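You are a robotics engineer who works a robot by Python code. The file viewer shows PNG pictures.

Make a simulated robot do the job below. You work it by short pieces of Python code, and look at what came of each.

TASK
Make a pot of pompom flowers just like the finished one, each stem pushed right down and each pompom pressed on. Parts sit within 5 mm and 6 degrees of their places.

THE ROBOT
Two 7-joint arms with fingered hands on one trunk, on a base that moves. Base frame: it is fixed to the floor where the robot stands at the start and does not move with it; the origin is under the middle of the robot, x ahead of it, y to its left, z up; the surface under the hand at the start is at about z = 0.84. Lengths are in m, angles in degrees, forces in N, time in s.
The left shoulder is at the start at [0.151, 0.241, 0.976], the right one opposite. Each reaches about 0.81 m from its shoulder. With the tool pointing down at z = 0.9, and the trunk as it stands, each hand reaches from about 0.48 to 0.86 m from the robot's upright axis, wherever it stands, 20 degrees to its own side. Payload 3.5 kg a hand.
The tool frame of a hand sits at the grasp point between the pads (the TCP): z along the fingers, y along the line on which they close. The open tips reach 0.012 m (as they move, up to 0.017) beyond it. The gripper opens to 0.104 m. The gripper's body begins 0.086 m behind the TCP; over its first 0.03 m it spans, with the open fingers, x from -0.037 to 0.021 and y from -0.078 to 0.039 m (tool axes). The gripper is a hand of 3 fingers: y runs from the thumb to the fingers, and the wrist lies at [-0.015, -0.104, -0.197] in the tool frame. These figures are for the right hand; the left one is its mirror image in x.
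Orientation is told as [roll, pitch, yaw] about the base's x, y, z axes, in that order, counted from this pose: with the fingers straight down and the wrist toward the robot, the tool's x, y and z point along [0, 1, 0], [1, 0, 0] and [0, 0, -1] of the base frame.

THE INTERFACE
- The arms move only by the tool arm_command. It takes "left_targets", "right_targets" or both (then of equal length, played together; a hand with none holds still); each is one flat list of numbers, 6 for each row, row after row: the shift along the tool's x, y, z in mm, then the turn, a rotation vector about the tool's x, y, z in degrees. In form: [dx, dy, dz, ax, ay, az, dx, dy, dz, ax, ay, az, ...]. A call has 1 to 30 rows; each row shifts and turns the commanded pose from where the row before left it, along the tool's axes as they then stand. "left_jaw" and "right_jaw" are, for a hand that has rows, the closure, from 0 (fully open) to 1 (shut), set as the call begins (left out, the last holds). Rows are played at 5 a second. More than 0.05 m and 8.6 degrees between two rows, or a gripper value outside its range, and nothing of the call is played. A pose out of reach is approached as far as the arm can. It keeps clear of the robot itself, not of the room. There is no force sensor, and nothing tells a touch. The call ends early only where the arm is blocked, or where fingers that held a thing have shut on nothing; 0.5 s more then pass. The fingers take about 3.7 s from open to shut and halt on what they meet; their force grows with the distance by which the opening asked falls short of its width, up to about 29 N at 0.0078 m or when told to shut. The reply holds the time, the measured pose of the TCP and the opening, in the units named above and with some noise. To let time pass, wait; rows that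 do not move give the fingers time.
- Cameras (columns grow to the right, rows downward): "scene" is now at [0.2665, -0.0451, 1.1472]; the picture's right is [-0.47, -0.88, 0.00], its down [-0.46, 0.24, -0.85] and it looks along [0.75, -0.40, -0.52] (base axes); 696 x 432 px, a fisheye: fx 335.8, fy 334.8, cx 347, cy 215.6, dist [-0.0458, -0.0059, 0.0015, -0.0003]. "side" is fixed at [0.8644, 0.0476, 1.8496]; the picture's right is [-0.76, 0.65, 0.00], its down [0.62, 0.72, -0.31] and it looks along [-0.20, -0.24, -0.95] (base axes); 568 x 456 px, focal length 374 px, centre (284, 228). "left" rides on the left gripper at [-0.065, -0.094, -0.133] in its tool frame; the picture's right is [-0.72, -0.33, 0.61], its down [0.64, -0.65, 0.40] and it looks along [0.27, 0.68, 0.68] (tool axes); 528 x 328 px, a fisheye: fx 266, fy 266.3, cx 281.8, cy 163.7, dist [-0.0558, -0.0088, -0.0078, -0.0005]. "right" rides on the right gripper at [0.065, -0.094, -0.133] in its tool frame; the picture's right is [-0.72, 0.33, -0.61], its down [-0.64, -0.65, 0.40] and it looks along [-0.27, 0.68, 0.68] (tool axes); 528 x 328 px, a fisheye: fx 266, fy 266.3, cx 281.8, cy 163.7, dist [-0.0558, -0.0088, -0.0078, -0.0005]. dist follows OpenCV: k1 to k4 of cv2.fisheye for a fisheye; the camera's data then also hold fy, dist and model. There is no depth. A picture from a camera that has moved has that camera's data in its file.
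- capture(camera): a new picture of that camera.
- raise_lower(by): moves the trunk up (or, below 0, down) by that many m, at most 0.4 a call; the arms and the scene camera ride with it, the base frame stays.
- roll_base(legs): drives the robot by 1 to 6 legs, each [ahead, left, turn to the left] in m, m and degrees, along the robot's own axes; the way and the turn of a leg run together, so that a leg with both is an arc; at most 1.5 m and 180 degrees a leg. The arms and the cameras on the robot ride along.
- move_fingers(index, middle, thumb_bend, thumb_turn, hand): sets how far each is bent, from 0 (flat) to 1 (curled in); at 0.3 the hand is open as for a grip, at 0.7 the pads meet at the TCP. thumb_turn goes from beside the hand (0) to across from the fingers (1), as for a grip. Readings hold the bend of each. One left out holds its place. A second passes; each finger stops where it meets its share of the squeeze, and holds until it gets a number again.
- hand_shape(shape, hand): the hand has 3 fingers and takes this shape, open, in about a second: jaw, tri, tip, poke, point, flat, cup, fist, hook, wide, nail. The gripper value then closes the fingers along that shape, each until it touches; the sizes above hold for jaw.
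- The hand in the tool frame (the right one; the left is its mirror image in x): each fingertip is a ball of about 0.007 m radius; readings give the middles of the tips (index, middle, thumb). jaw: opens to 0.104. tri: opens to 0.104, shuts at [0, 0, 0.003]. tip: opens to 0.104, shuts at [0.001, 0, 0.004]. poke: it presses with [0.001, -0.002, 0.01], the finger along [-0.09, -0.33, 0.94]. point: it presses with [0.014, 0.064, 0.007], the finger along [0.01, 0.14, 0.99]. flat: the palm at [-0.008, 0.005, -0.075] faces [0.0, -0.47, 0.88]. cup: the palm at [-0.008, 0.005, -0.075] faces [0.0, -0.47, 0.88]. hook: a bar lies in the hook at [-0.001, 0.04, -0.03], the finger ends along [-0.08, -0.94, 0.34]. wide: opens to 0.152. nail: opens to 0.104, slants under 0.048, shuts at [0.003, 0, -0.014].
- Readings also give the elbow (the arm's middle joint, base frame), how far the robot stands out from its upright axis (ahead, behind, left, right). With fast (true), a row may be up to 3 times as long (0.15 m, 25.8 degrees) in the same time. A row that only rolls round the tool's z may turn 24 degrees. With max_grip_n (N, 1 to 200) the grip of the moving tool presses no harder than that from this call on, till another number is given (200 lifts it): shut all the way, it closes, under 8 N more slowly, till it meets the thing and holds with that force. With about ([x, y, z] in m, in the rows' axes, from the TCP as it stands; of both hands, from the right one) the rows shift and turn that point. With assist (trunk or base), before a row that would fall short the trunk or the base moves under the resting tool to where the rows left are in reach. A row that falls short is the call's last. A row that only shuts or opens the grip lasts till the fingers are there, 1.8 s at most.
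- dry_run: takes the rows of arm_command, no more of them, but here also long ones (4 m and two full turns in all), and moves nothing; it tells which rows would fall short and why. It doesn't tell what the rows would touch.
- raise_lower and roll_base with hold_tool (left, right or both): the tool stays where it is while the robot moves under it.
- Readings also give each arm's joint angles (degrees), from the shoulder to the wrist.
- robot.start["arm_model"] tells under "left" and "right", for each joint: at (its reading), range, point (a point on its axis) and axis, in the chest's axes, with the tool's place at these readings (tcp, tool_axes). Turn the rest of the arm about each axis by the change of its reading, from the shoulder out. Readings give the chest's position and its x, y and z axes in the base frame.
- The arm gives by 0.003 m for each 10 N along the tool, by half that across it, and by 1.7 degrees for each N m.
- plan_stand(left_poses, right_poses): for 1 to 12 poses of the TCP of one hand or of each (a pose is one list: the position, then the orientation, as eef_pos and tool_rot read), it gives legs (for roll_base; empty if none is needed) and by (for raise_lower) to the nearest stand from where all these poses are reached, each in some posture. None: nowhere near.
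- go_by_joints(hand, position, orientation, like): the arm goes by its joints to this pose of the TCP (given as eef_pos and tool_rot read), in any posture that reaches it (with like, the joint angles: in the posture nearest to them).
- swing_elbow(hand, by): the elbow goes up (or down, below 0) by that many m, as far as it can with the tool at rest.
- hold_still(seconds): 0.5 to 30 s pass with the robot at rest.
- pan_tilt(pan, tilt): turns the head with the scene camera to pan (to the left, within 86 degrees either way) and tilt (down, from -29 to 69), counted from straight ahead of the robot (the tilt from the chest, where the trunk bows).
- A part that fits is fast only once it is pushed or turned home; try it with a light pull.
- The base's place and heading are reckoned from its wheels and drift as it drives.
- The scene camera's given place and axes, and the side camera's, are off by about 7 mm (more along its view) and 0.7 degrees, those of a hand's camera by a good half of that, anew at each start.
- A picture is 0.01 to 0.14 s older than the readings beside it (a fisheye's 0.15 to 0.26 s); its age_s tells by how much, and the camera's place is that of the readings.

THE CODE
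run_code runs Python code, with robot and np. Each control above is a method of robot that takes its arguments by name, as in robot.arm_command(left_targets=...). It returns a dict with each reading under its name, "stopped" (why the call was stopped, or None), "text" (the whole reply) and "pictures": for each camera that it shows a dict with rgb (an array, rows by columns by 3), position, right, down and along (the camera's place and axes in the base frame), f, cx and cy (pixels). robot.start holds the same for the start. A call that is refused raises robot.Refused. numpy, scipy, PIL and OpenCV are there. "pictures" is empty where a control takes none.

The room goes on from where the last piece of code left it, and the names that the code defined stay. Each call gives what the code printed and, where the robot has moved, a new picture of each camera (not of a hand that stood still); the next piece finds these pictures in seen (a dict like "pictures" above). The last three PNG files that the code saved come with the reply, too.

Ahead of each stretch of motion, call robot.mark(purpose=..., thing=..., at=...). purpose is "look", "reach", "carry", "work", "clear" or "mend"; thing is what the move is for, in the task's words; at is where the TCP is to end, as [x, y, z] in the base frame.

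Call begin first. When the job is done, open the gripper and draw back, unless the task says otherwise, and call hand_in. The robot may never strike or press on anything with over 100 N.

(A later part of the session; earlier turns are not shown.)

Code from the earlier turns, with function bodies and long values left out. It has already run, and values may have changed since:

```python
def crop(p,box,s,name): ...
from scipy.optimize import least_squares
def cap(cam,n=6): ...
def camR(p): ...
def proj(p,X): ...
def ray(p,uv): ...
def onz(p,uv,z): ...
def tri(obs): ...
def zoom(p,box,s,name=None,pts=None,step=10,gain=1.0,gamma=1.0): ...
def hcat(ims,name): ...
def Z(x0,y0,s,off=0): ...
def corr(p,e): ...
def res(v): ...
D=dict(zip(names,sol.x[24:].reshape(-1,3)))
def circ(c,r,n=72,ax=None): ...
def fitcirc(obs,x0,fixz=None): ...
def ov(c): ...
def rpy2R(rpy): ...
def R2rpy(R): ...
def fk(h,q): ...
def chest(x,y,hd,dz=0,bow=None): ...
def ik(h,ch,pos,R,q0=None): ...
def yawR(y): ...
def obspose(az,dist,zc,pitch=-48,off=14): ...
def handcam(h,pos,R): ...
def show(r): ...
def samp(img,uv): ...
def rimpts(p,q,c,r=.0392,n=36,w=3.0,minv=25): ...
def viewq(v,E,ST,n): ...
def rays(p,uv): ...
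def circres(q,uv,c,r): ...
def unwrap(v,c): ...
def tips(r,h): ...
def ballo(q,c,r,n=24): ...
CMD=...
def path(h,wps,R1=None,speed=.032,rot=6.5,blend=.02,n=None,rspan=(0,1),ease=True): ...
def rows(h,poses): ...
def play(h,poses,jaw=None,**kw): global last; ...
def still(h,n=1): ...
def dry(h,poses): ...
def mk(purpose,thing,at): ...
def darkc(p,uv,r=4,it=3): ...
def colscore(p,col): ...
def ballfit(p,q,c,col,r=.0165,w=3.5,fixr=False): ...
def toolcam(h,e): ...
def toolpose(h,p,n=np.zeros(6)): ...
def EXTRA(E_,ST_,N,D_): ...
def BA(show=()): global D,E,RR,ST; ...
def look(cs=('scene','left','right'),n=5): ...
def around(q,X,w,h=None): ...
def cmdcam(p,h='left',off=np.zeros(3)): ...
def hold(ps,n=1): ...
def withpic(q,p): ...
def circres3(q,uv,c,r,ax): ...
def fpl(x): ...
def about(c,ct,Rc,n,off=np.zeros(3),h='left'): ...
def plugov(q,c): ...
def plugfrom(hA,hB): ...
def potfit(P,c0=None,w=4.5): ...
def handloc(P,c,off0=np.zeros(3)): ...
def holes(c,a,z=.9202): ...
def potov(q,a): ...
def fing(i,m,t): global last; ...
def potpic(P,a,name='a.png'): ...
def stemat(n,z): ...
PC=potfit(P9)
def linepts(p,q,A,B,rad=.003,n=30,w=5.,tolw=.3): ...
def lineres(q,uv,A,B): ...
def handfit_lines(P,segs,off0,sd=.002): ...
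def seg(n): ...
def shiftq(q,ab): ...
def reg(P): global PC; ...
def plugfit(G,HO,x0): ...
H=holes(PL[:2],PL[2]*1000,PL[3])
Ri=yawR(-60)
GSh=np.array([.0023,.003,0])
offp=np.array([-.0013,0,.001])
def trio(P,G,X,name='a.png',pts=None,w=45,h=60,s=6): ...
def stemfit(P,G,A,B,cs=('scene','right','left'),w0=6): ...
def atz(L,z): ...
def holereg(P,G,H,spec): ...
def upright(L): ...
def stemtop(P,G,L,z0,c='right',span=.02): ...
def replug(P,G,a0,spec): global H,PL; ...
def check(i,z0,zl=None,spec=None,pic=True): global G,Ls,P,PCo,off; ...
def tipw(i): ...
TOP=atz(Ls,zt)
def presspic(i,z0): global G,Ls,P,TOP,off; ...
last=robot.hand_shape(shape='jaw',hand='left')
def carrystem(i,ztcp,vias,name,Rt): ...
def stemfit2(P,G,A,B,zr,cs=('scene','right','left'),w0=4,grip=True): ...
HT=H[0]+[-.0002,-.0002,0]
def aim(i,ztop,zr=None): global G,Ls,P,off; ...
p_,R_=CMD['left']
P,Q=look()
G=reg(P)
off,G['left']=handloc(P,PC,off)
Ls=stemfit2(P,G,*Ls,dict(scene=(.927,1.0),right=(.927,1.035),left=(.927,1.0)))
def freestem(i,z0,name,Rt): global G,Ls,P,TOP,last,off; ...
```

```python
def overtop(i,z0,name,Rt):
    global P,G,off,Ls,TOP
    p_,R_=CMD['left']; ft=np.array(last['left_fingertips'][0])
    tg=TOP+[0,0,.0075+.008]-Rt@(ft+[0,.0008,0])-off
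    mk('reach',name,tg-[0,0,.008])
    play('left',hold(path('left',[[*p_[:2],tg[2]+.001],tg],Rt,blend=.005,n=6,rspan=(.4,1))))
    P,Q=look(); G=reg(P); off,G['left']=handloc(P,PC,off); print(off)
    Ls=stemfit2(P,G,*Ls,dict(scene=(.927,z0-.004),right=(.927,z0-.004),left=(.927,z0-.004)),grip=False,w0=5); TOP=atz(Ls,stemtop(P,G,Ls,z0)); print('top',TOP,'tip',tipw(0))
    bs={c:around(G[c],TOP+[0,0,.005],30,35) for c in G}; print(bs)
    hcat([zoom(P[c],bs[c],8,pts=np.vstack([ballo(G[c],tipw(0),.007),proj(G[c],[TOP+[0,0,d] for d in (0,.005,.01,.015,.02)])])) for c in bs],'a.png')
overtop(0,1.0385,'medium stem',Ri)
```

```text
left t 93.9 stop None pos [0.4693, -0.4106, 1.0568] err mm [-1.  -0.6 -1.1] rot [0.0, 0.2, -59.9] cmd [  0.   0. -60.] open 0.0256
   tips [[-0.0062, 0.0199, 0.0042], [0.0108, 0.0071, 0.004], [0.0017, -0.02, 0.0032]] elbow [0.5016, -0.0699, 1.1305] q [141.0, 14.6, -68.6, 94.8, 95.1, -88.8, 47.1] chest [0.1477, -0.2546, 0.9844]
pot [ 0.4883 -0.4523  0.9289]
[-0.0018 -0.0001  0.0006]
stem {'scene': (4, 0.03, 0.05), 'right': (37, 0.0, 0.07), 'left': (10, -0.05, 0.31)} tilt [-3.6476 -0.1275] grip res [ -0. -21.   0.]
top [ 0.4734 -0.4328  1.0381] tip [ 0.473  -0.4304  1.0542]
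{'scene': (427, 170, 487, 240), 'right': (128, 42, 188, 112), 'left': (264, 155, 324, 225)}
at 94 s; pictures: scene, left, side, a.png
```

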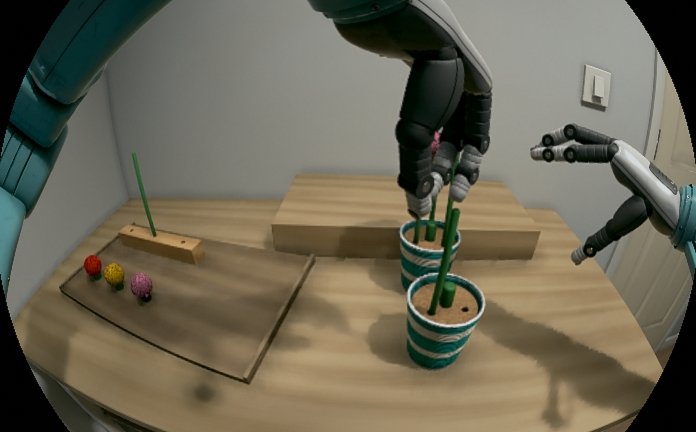

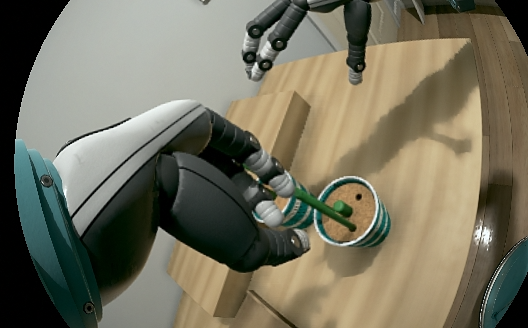

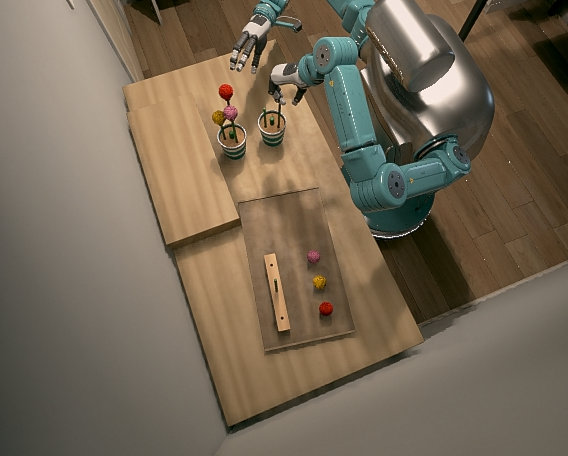

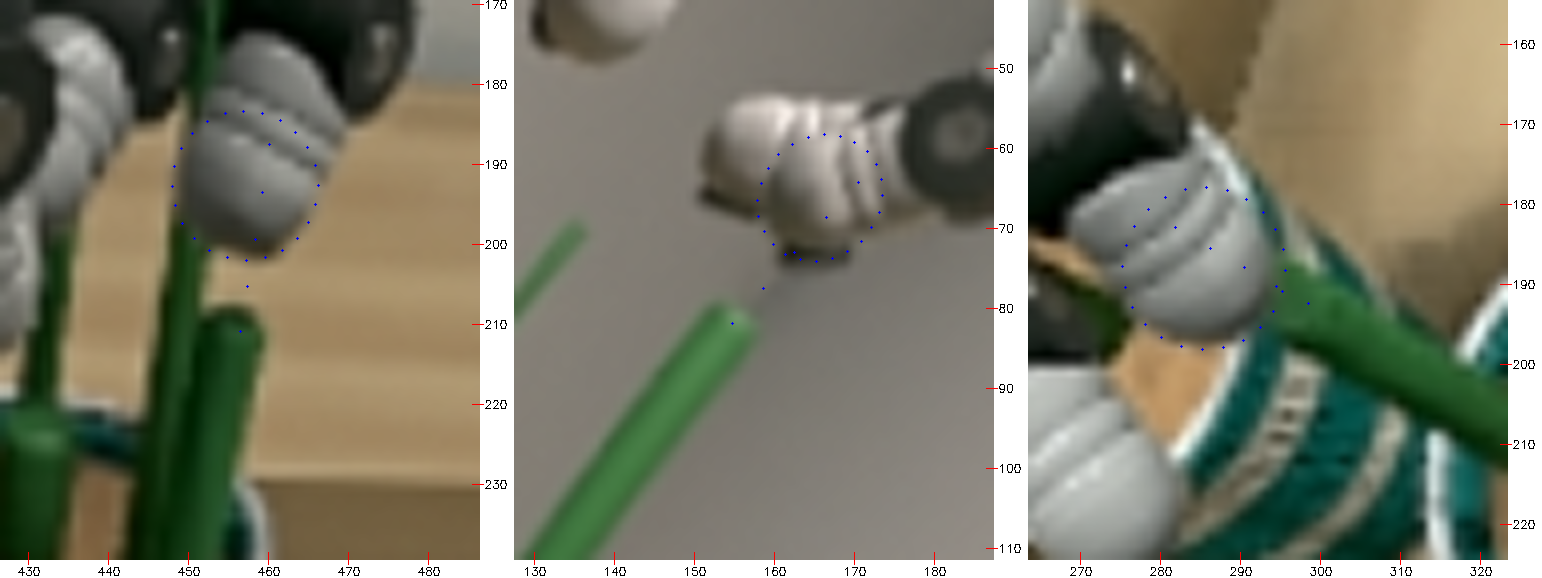

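```python
p_,R_=CMD['left']; p1=p_+[0,-.0006,0]; dh=np.r_[(H[0]-TOP)[:2],0]; print(dh)
mk('work','medium stem',p1+dh-[0,0,.009])
play('left',hold([(p1+dh*k-[0,0,d],R_) for d,k in [(.004,0),(.0075,0),(.0095,0),(.010,.3),(.0105,.65),(.011,1),(.013,1),(.0145,1)]]))
presspic(0,1.037)
```

```text
[0.008  0.0001 0.    ]
left t 96.1 stop None pos [0.4765, -0.4123, 1.0501] err mm [-1.7 -1.8  6.7] rot [-0.3, -0.5, -59.9] cmd [  0.   0. -60.] open 0.0193
   tips [[-0.006, 0.0138, 0.002], [0.0108, 0.0071, 0.004], [0.0017, -0.02, 0.0032]] elbow [0.5067, -0.0687, 1.1285] q [140.6, 15.7, -70.0, 95.6, 94.6, -86.8, 46.7] chest [0.1472, -0.2544, 0.9832]
pot [ 0.4888 -0.4532  0.9289]
[-0.0013 -0.0021  0.0067]
stem {'scene': (13, 0.05, 1.58), 'right': (47, -0.0, 0.06), 'left': (15, -0.39, 1.35)} tilt [-2.2085 -5.6061]
top [ 0.4816 -0.4444  1.038 ] tip [ 0.4786 -0.4275  1.0481]
{'scene': (426, 170, 496, 260), 'right': (123, 56, 193, 146), 'left': (265, 136, 335, 226)}
at 97 s; pictures: scene, left, side, a.png
```

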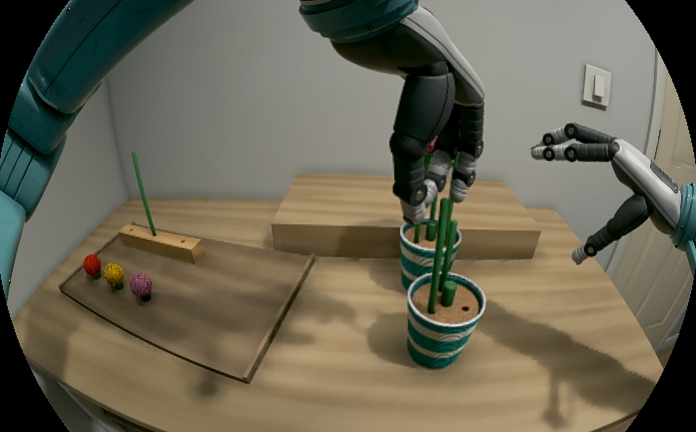

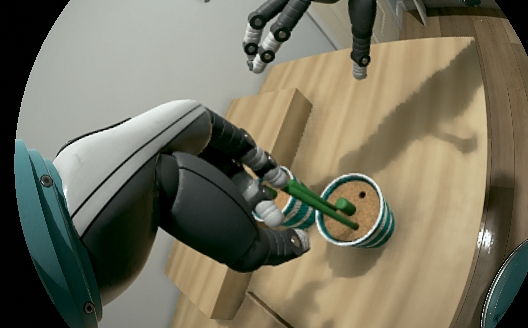

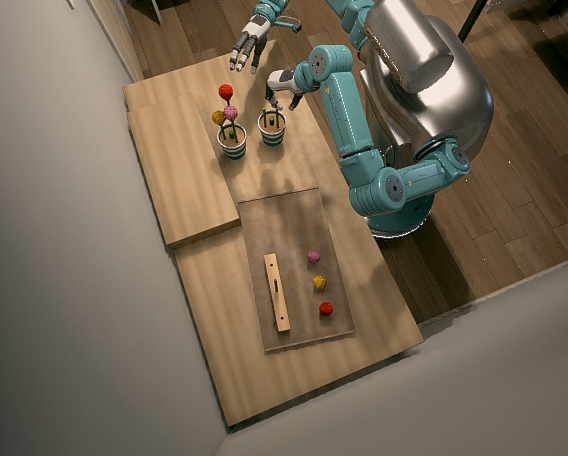

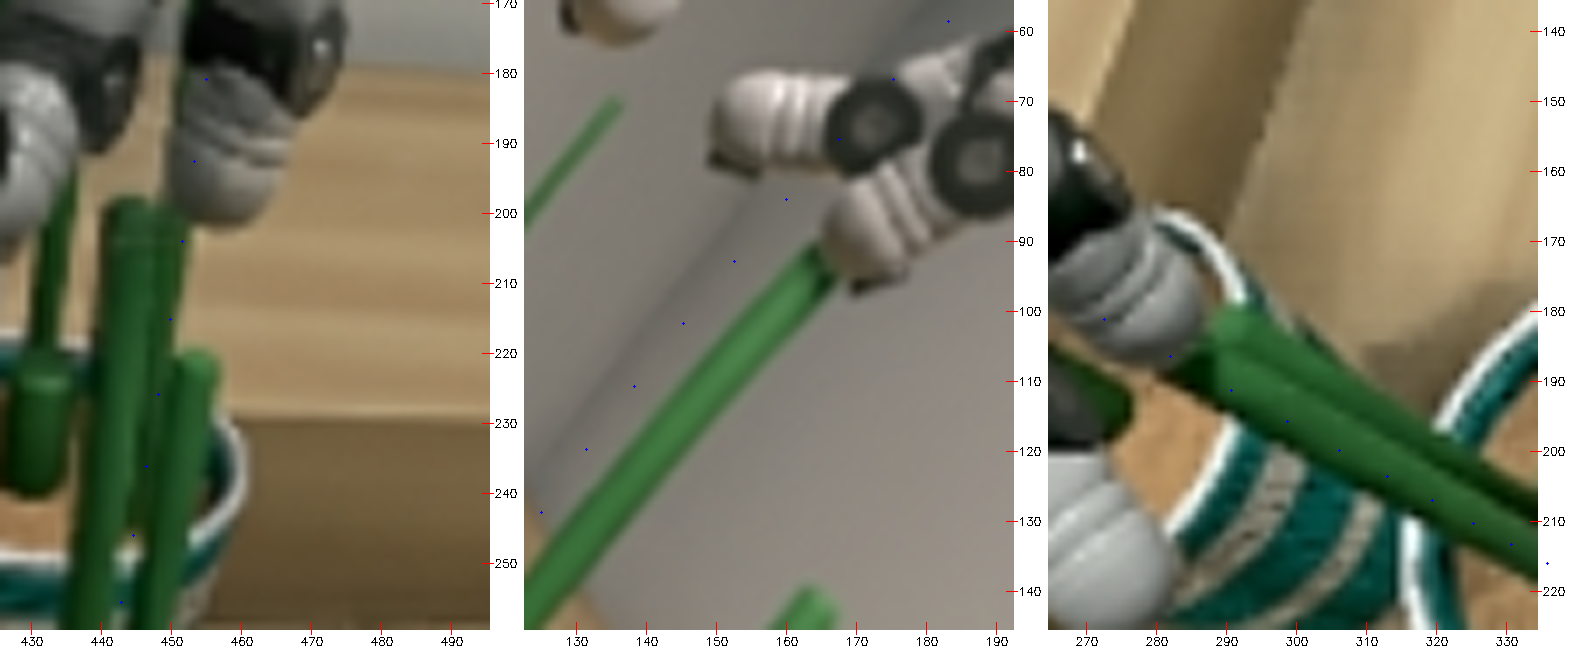

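```python
T1=tri([(G['scene'],(444,201)),(G['right'],(165,93.5))]); print(T1,(T1[0]-H[0])*1000)
p_,R_=CMD['left']
mk('clear','medium stem',p_+[0,0,.02])
play('left',hold([(p_+[0,0,d],R_) for d in (.005,.013,.02)]))
PCo=PC.copy(); P,Q=look(); G=reg(P); off,G['left']=handloc(P,PC,offp); print(off)
trio(P,G,H[0]+[0,0,.065],pts=np.array([[*H[i][:2],z] for i in (0,2) for z in np.arange(.92,1.04,.01)]+[H[1]]),w=75,h=90,s=4);
```

```text
(array([ 0.4949, -0.4338,  1.0364]), [array([ 0.1, -0.5]), array([-0.4,  0.2])]) [ 13.4882  -1.1669 116.89  ]
left t 97.8 stop None pos [0.4768, -0.4109, 1.0642] err mm [-1.4 -0.4  0.8] rot [0.0, 0.3, -60.0] cmd [  0.   0. -60.] open 0.0387
   tips [[-0.0095, 0.033, 0.0051], [0.0108, 0.0071, 0.004], [0.0017, -0.02, 0.0032]] elbow [0.5025, -0.0707, 1.1339] q [142.0, 14.5, -69.1, 92.1, 96.0, -88.7, 44.8] chest [0.1477, -0.2547, 0.9831]
pot [ 0.4883 -0.4529  0.929 ]
[-0.0018 -0.0003 -0.003 ]
{'scene': (366, 170, 516, 350), 'right': (46, 43, 196, 223), 'left': (258, 123, 408, 303)}
at 98 s; pictures: scene, left, side, a.png
```

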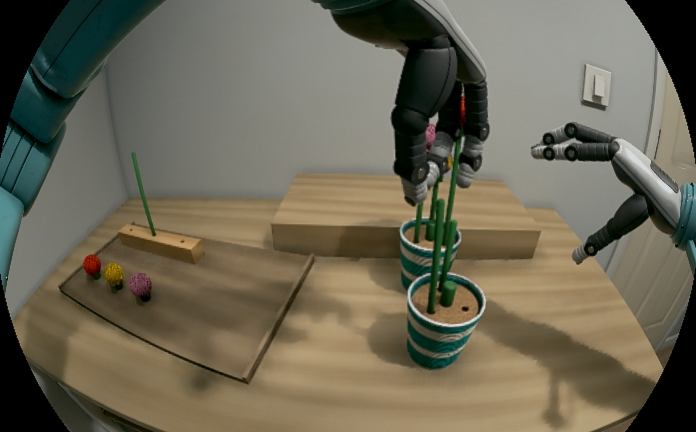

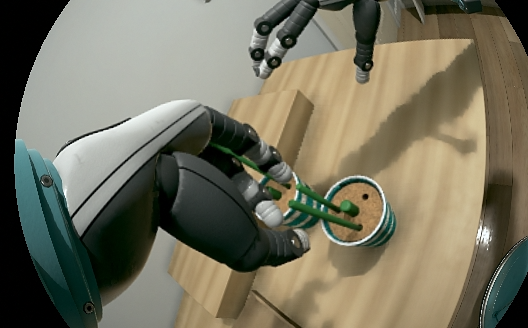

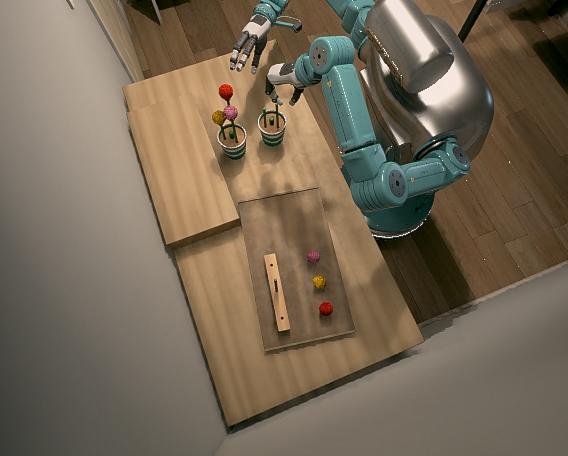

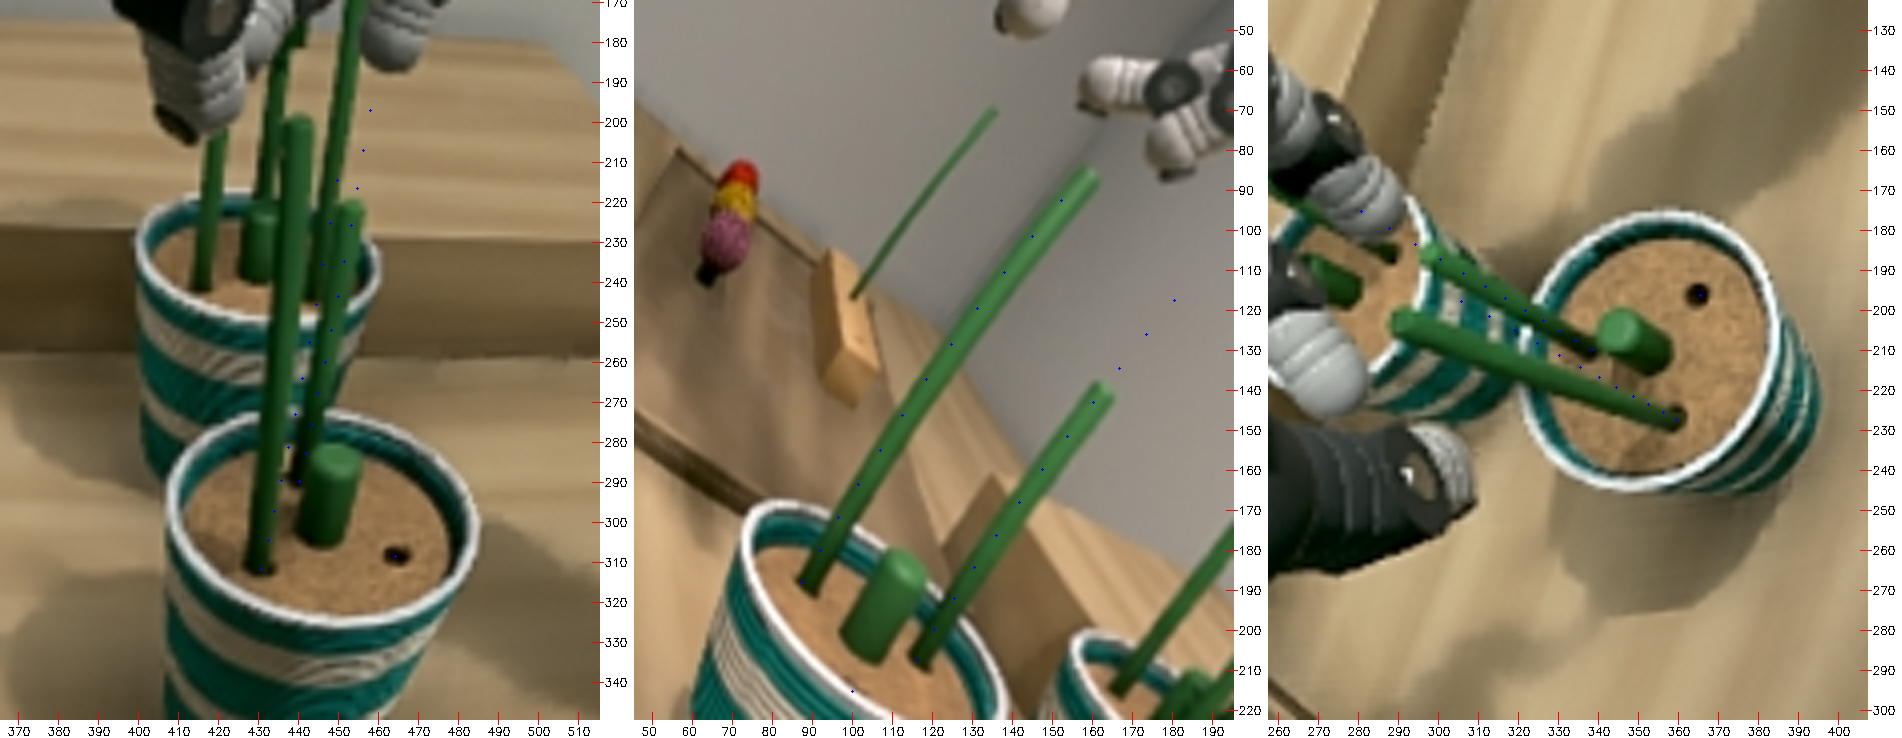

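```python
Rb=yawR(-45); GB=np.array([.0012,-.0005,.004]); offt=np.array([-.0008,0,.0018])
tg=D['yel']-Rb@GB-offt
print(ik('left',chest(0.0285,-0.2052,-19.8),tg,Rb,last['left_joint angles']))
p_=CMD['left'][0]
mk('reach','yellow pompom',tg)
play('left',path('left',[[.50,-.35,1.068],[.665,-.06,.97],tg+[0,0,.075],tg+[0,0,.036]],Rb,blend=.014,speed=.038),jaw=.52)
PCo=PC.copy(); P,Q=look(); G=reg(P); Ppot=P
ql=cmdcam(P['left'],off=offt)
allp=np.array([D[n] for n in ['Sb','Lb','Ltop','Mb','rk1','rk2','box','red','yel','pink','tr1']])
zoom(P['left'],(200,100,460,328),4,'b.png',pts=np.vstack([proj(ql,allp)]+[ballo(ql,D[n],.0177) for n in ['red','yel','pink']]))
Hn=H+np.r_[(PC-[.4883,-.4522,0])[:2],0]
hcat([zoom(P['scene'],(415,270,480,325),12,pts=np.vstack([proj(G['scene'],circ(h,.0042,16)) for h in Hn])),zoom(P['right'],(75,170,135,225),12,pts=np.vstack([proj(G['right'],circ(h,.0042,16)) for h in Hn]))],'a.png');
```

```text
(array([ 99.,  82., -57., 107.,  94., -73.,   1.]), np.float64(0.0), array([0.42, 0.23, 0.98]))
left t 101.7 stop None pos [0.6807, -0.0262, 0.9162] err mm [-1.7 -0.2  1.8] rot [0.1, 0.3, -45.0] cmd [  0.   0. -45.] open 0.0487
   tips [[-0.0064, 0.032, 0.0038], [0.011, 0.0325, 0.0043], [-0.0002, -0.0332, 0.0027]] elbow [0.4194, 0.2136, 0.9916] q [115.2, 79.7, -67.6, 103.2, 96.9, -78.4, -0.2] chest [0.148, -0.253, 0.9826]
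pot [ 0.4882 -0.4526  0.9291]
at 102 s; pictures: scene, left, side, b.png, a.png
```

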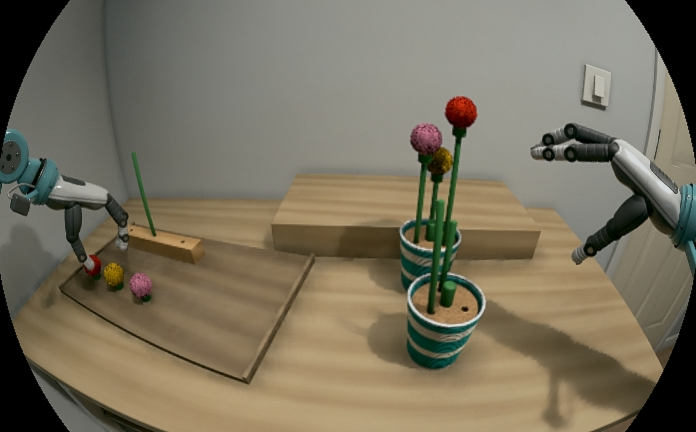

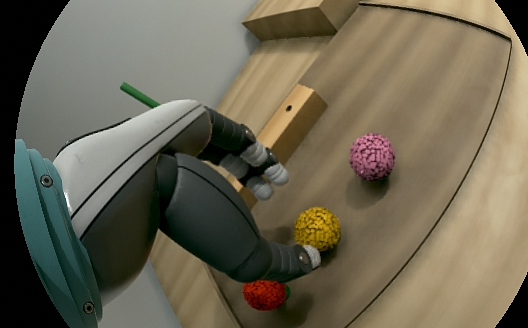

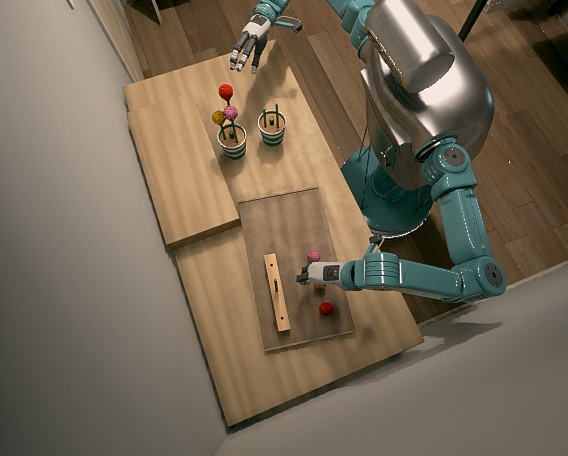

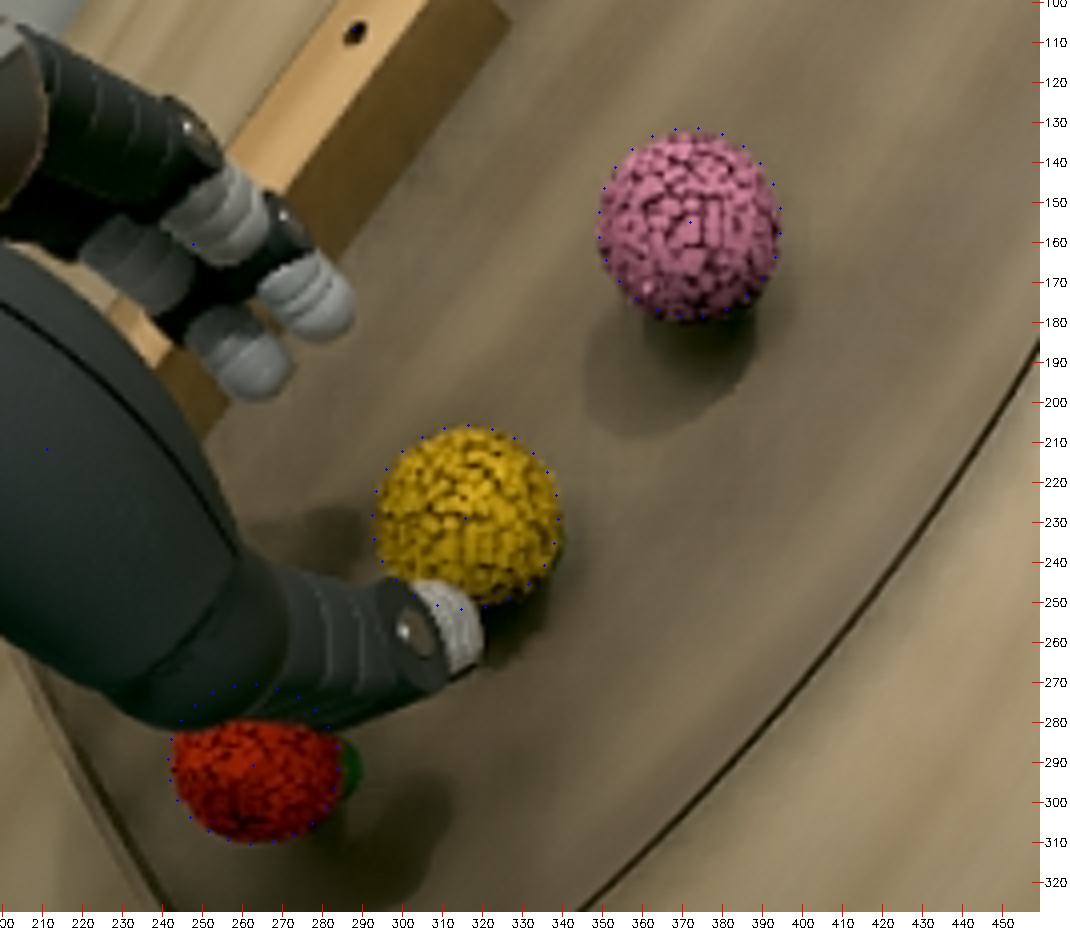

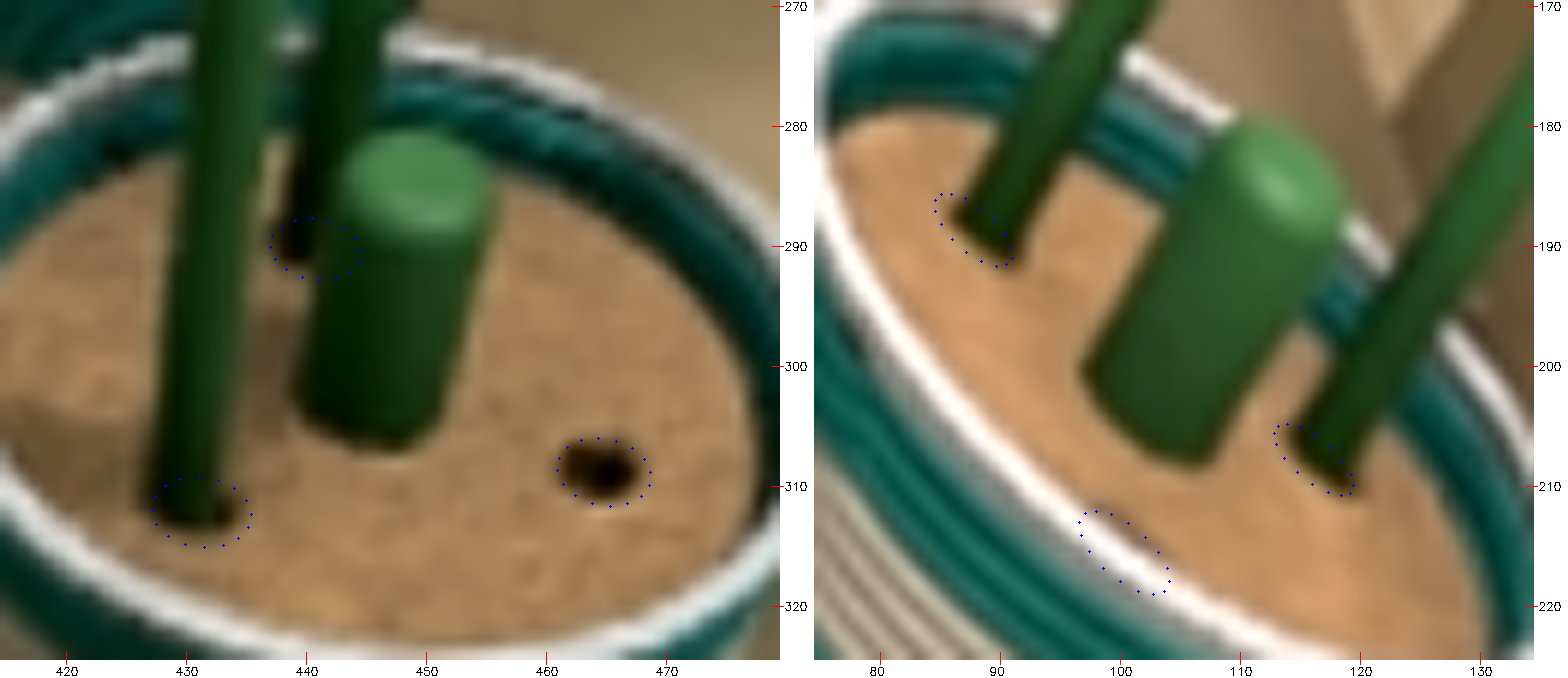

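```python
def handfit_balls(P,ns,off0):
    q=cmdcam(P['left'],off=off0); ob=[]
    for n in ns:
        u,r_,pts=ballfit(P['left'],q,D[n],n,r=.0177,w=5); ob.append((n,u)); print(n,np.round(u-proj(q,D[n])[0],1),round(r_,1),len(pts))
    s=least_squares(lambda o:np.concatenate([proj(cmdcam(P['left'],off=o),D[n])[0]-u for n,u in ob]+[(o-off0)/.003]),off0,x_scale=.001)
    return s.x
off=handfit_balls(P,['yel','pink'],offt); print(off)
tg=D['yel']-Rb@GB-off
play('left',path('left',[tg],n=5))
P,Q=look(); off=handfit_balls(P,['yel','pink'],off); print(off,'ball in tool',Rb.T@(D['yel']-CMD['left'][0]-off)); ql=cmdcam(P['left'],off=off)
hcat([zoom(P['left'],(210,130,380,290),5,pts=ballo(ql,D['yel'],.0177)),zoom(P['scene'],(70,230,170,320),8)],'a.png');
```

```text
yel [0.8 1.3] 18.0 34
pink [-0.3  1.6] 17.7 44
[-0.001  -0.0007  0.003 ]
left t 103.0 stop None pos [0.6793, -0.0262, 0.8772] err mm [-3.3 -1.  -0. ] rot [0.2, 0.4, -45.1] cmd [  0.   0. -45.] open 0.0487
   tips [[-0.0064, 0.032, 0.0038], [0.011, 0.0325, 0.0043], [-0.0002, -0.0332, 0.0027]] elbow [0.4088, 0.221, 0.985] q [110.4, 82.5, -69.3, 106.3, 95.7, -72.0, -0.6] chest [0.148, -0.253, 0.9826]
yel [1.  0.9] 17.8 33
pink [-0.2  1.6] 17.7 37
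[-0.0015 -0.001   0.0045] ball in tool [ 0.0018 -0.0003  0.0055]
at 103 s; pictures: scene, left, side, a.png
```

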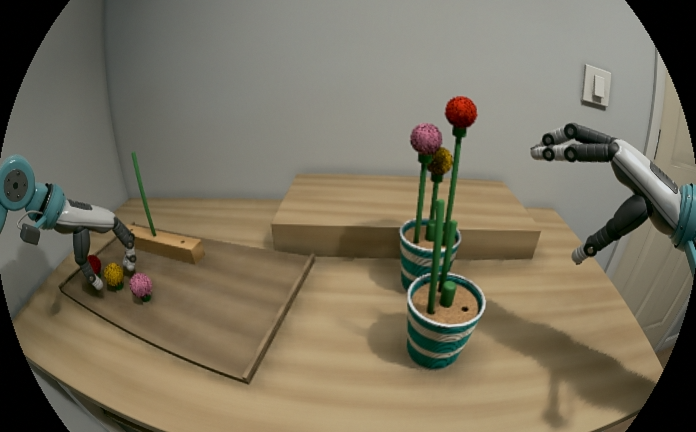

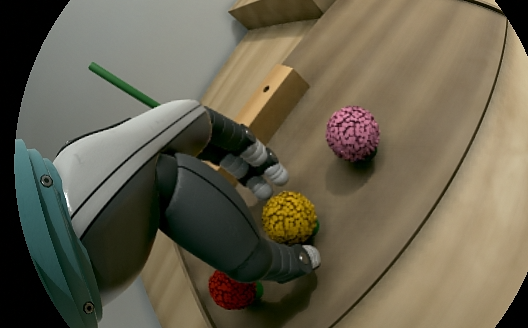

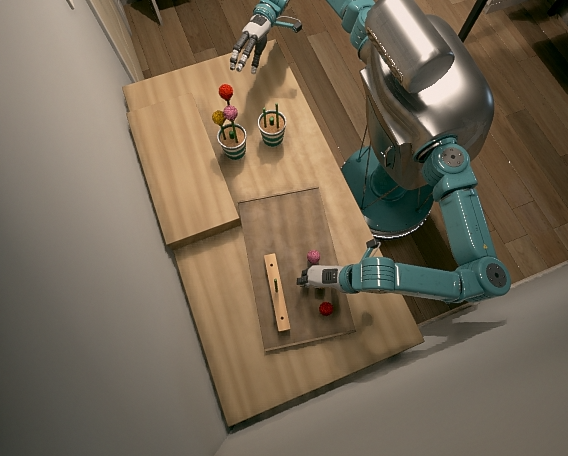

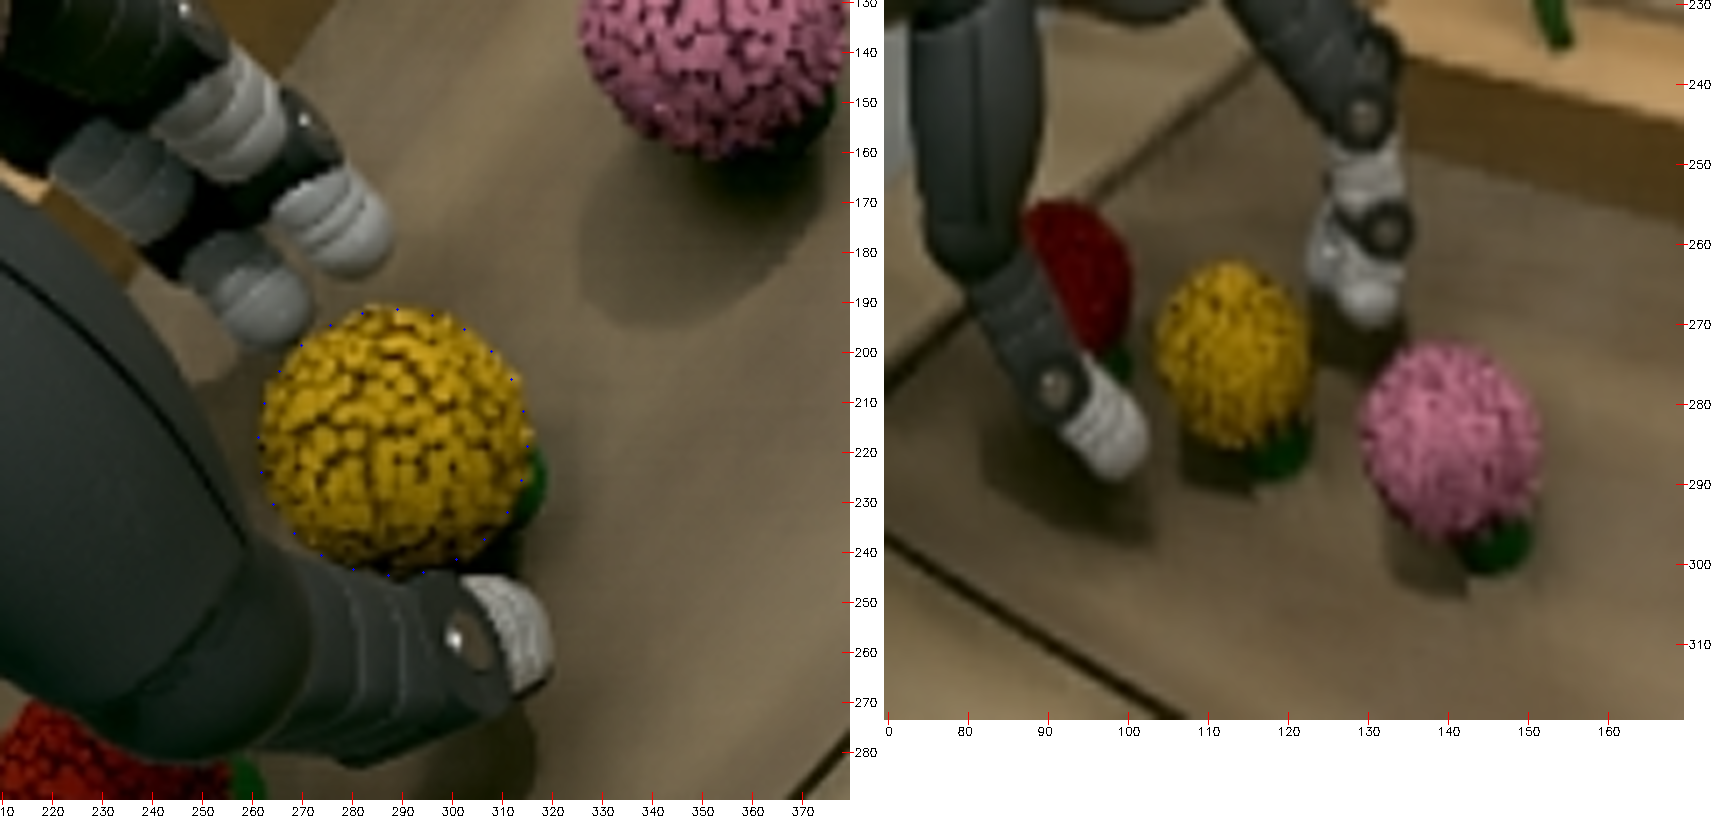

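```python
Pb=P
fing(.595,.595,.595)
P,Q=look()
hcat([zoom(P['left'],(210,130,380,290),5,pts=ballo(ql,D['yel'],.0177)),zoom(P['scene'],(70,230,170,320),8)],'a.png');
```

```text
fingers t 104.3 None [0.58, 0.58, 0.6, 1.0] [[-0.0072, 0.0221, 0.0036], [0.0109, 0.0213, 0.0044], [-0.001, -0.0215, 0.0041]] 0.0288 [-3.3 -1.2  0.5]
at 104 s; pictures: scene, left, side, a.png
```

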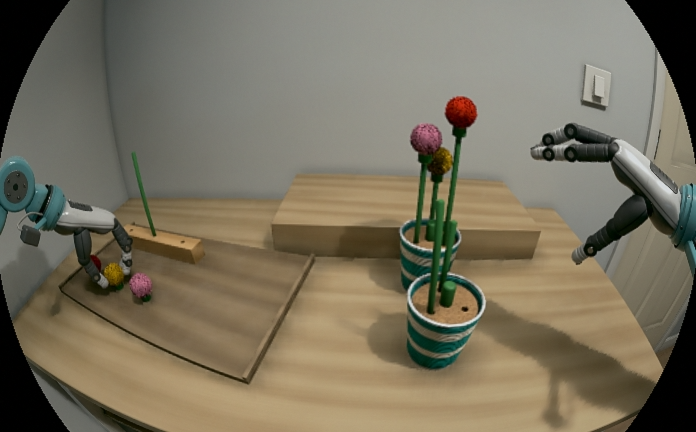

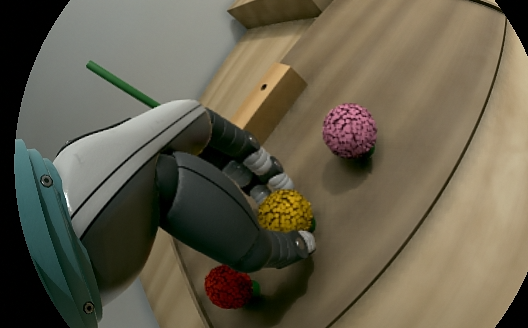

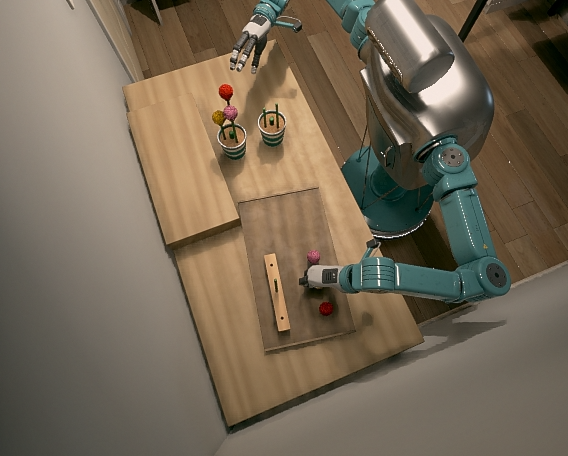

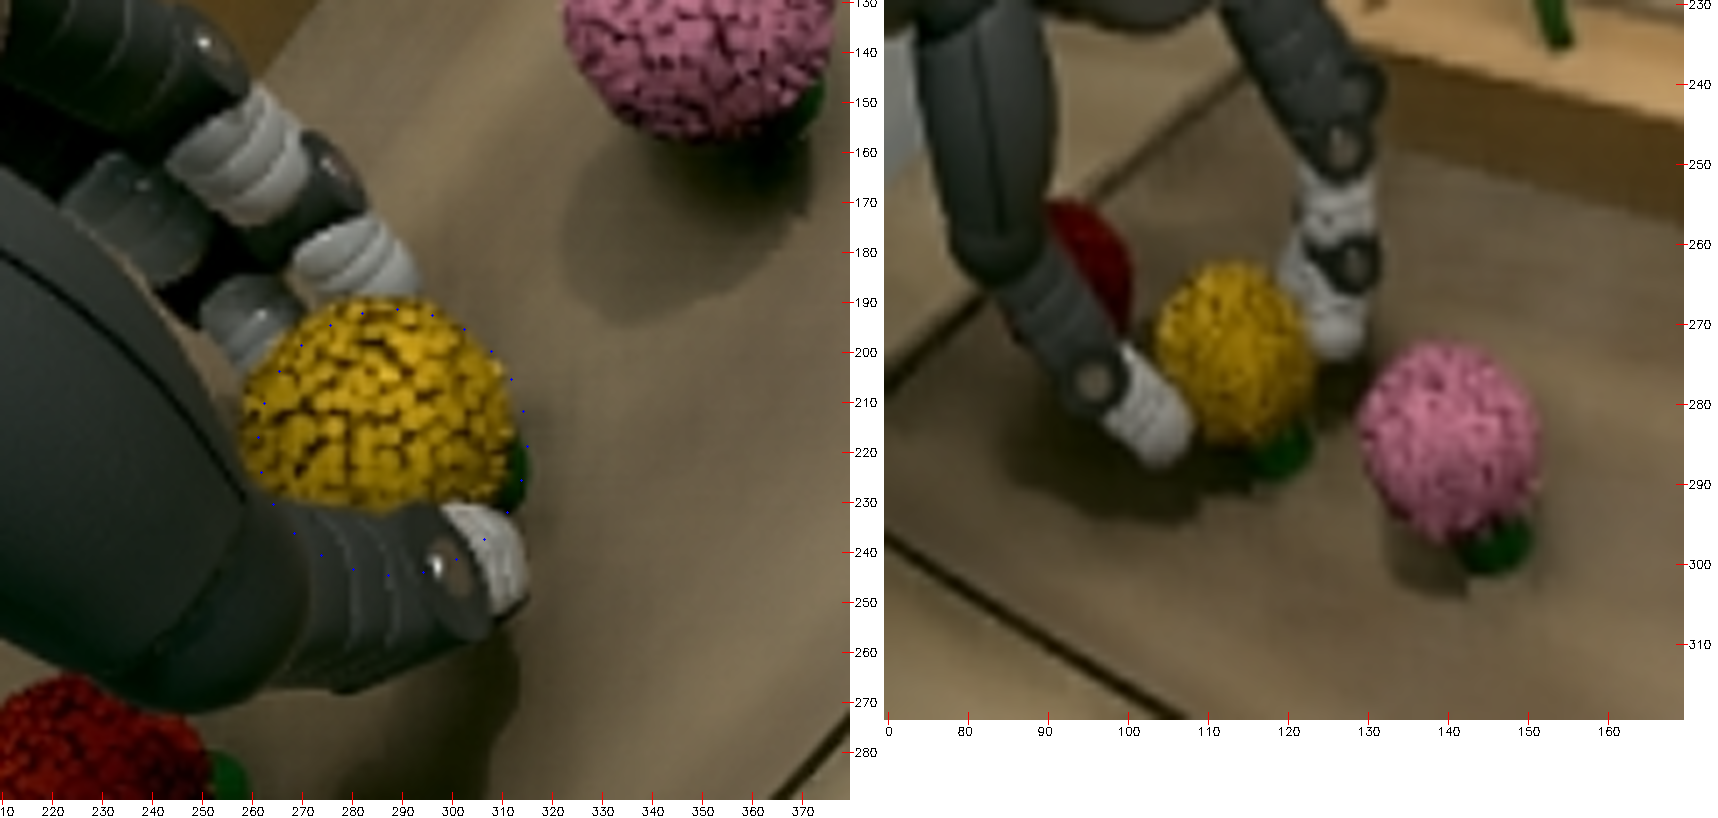

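```python
G=reg(Ppot); LS_=stemfit2(Ppot,G,H[2]+[0,0,.006],H[2]+[0,0,.08],dict(scene=(.93,1.0),right=(.925,1.0)),cs=('scene','right'),grip=False); TS=atz(LS_,stemtop(Ppot,G,LS_,1.003)); print(TS)
Ry=yawR(-105); GBh=np.array([.0016,0,.0028])
def carrypom(T,Rt,name,zv):
    tg=T+[0,0,.0265+.008]-Rt@GBh-offp
    p_=CMD['left'][0]
    mk('carry',name,tg-[0,0,.017])
    ps=hold(path('left',[p_+[0,0,.05],[.56,-.27,zv],[*tg[:2],zv],tg],Rt,blend=.013,speed=.038,rspan=(.12,.85)),2)
    print(len(ps),robot.dry_run(left_targets=rows('left',ps))['text']); play('left',ps)
carrypom(TS,Ry,'yellow pompom',1.095)
def pompic(T,w=40,s=7,pts=None):
    bs={c:around(G[c],T+[0,0,.018],w,w+5) for c in ['scene','right','left']}; print(bs)
    hcat([zoom(P[c],bs[c],s,gamma=.75,pts=None if pts is None else pts(G[c])) for c in bs],'a.png'); return bs
P,Q=look(); G=reg(P); off,G['left']=handloc(P,PC,offp); print(off); bs=pompic(TS)
```

```text
pot [ 0.4882 -0.4526  0.9291]
stem {'scene': (7, -0.01, 0.14), 'right': (35, -0.0, 0.06)} tilt [0.8908 0.4505] grip res [-177.3 -430.7    0. ]
[ 0.51   -0.4567  1.0036]
24 every row is in reach
left fingertips at the last pose, as now bent (base frame): [[0.497, -0.476, 1.036], [0.514, -0.481, 1.036], [0.514, -0.435, 1.036]]
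left t 109.4 stop None pos [0.5086, -0.4571, 1.0395] err mm [-1.1 -0.9 -0.4] rot [0.0, 0.0, -105.0] cmd [   0.    0. -105.] open 0.0286
   tips [[-0.0055, 0.0211, 0.0035], [0.0106, 0.0201, 0.0035], [-0.0001, -0.023, 0.0021]] elbow [0.5157, -0.1275, 1.0902] q [131.6, 5.5, -65.8, 66.3, 109.9, -85.4, -14.8] chest [0.1479, -0.253, 0.9824]
pot [ 0.488  -0.4525  0.9294]
[-0.0013 -0.0012 -0.0012]
{'scene': (415, 159, 495, 249), 'right': (135, 79, 215, 169), 'left': (259, 177, 339, 267)}
at 109 s; pictures: scene, left, side, a.png
```

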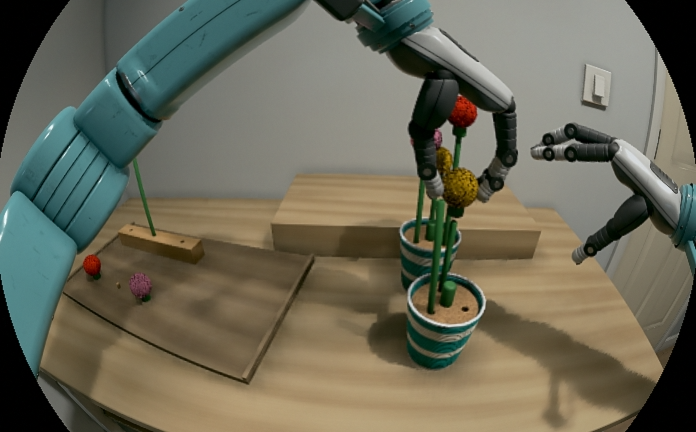

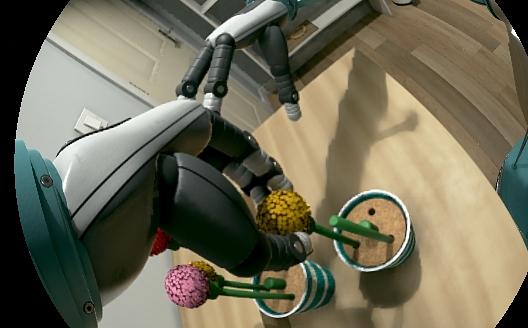

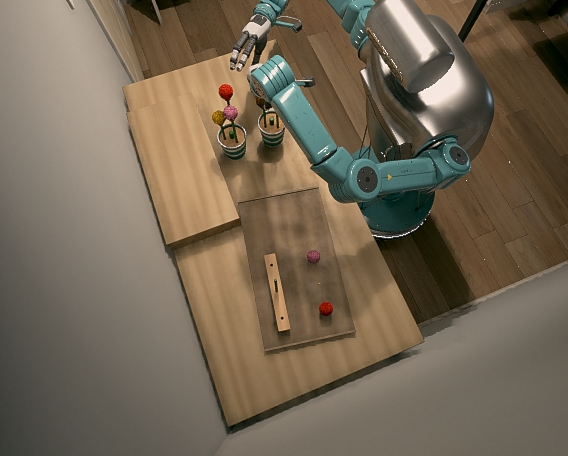

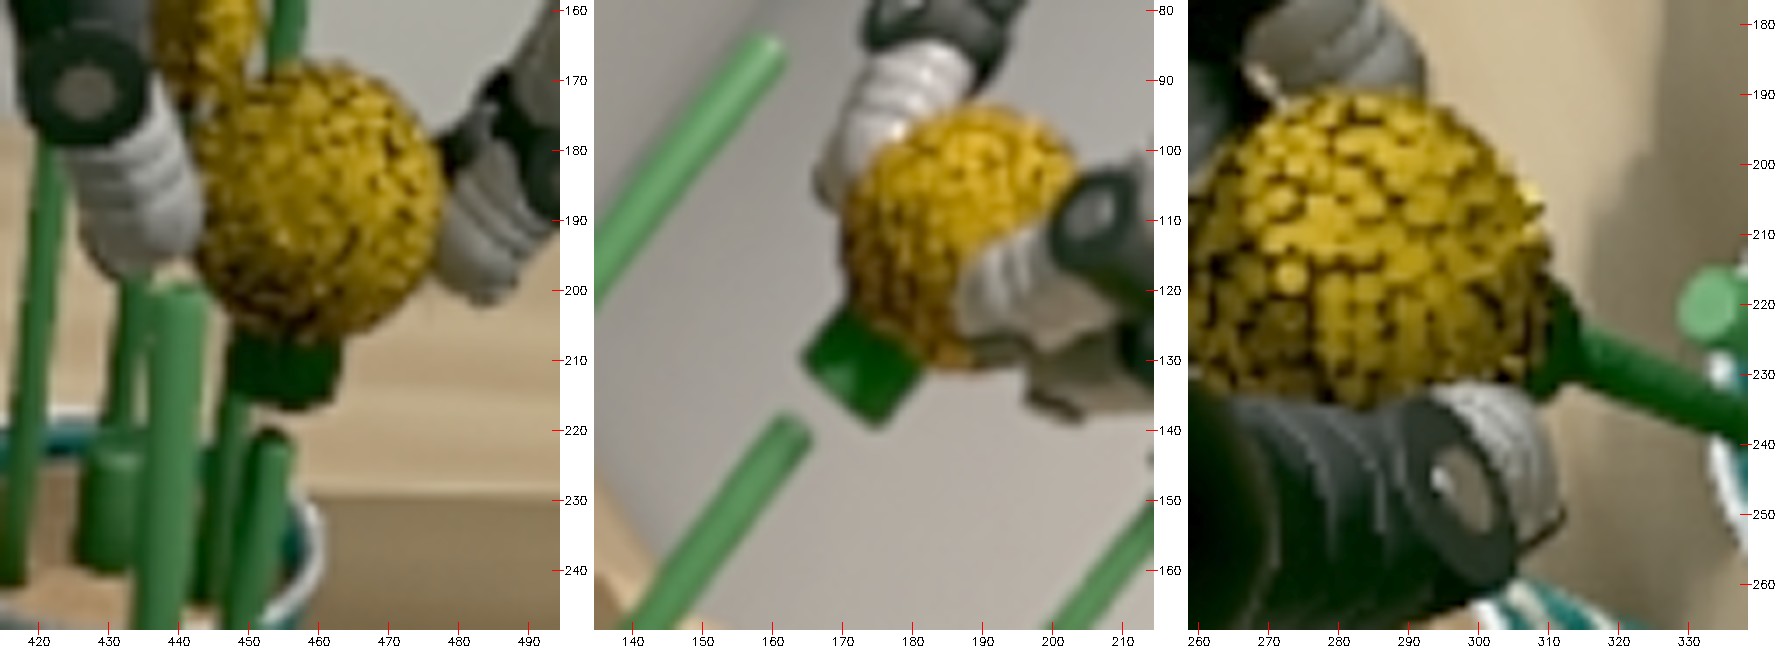

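```python
def pomfit(col,c0,us,ur,ts,tr):
    ob=[]
    for c in ['scene','right','left']:
        try:
            u,r_,pts=ballfit(P[c],G[c],c0,col,r=.0177,w=4,fixr=True); ob.append((G[c],u)); print(c,u,len(pts))
        except Exception as e: print(c,e)
    Cb=tri(ob); Cc=tri([(G['scene'],us),(G['right'],ur)]); Ct=tri([(G['scene'],ts),(G['right'],tr)]); print('ball',Cb,'\ncollar',Cc,'\ntop',Ct)
    a=Cb[0]-Cc[0]; print('tilt',np.degrees(a[:2]/a[2]),'len',np.linalg.norm(a),'collar-top',(Cc[0]-Ct[0])*1000)
    return Cb[0],Cc[0],Ct[0]
def zz(bs,s,w): return [Z(bs[c][0],bs[c][1],s,i*(2*w*s+34)) for i,c in enumerate(['scene','right','left'])]
zs,zr,zl=zz(bs,7,40)
Cb,Cc,Ct=pomfit('yel',CMD['left'][0]+off+Ry@GBh,zs(281,385),zr(839.5,394.5),zs(272,441),zr(797,426))
LS_=stemfit2(P,G,*LS_,dict(scene=(.93,1.0),right=(.925,1.0),left=(.925,1.0)),grip=False); print(atz(LS_,Ct[2]))
def fine(Cb,Cc,Ct,w=16,s=17):
    bs={c:around(G[c],(Cc+Ct)/2+[0,0,.002],w,w) for c in ['scene','right','left']}; print(bs)
    hcat([zoom(P[c],bs[c],s,gamma=.7,pts=np.vstack([proj(G[c],circ(Cc,.007,24,Cb-Cc)),proj(G[c],circ(Cc+(Cb-Cc)*.3,.007,24,Cb-Cc)),proj(G[c],circ(Ct,.003,12)),ballo(G[c],Cb,.0177,48)])) for c in bs],'a.png'); return bs
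bs=fine(Cb,Cc,Ct)
```

```text
scene [459.4178 187.4668] 22
right [188.2019 112.8477] 20
left [283.0532 216.7457] 19
ball (array([ 0.5109, -0.4585,  1.0375]), [array([-0.4,  0.7]), array([ 0.4, -0.3]), array([-0.4, -0.4])]) 
collar (array([ 0.511 , -0.4582,  1.011 ]), [array([-0.1,  0.5]), array([ 0.5, -0.2])]) 
top (array([ 0.5091, -0.4569,  1.004 ]), [array([-0.1,  0.2]), array([ 0.2, -0.1])])
tilt [-0.1497 -0.7581] len 0.02651902775771727 collar-top [ 1.9092 -1.2421  7.0186]
stem {'scene': (4, 0.07, 0.16), 'right': (35, -0.0, 0.07), 'left': (31, -0.02, 0.15)} tilt [-0.1842 -0.1946] grip res [-1.3  4.2  0. ]
[ 0.5087 -0.4571  1.004 ]
{'scene': (438, 200, 470, 232), 'right': (152, 119, 184, 151), 'left': (291, 209, 323, 241)}
at 109 s; pictures: a.png
```

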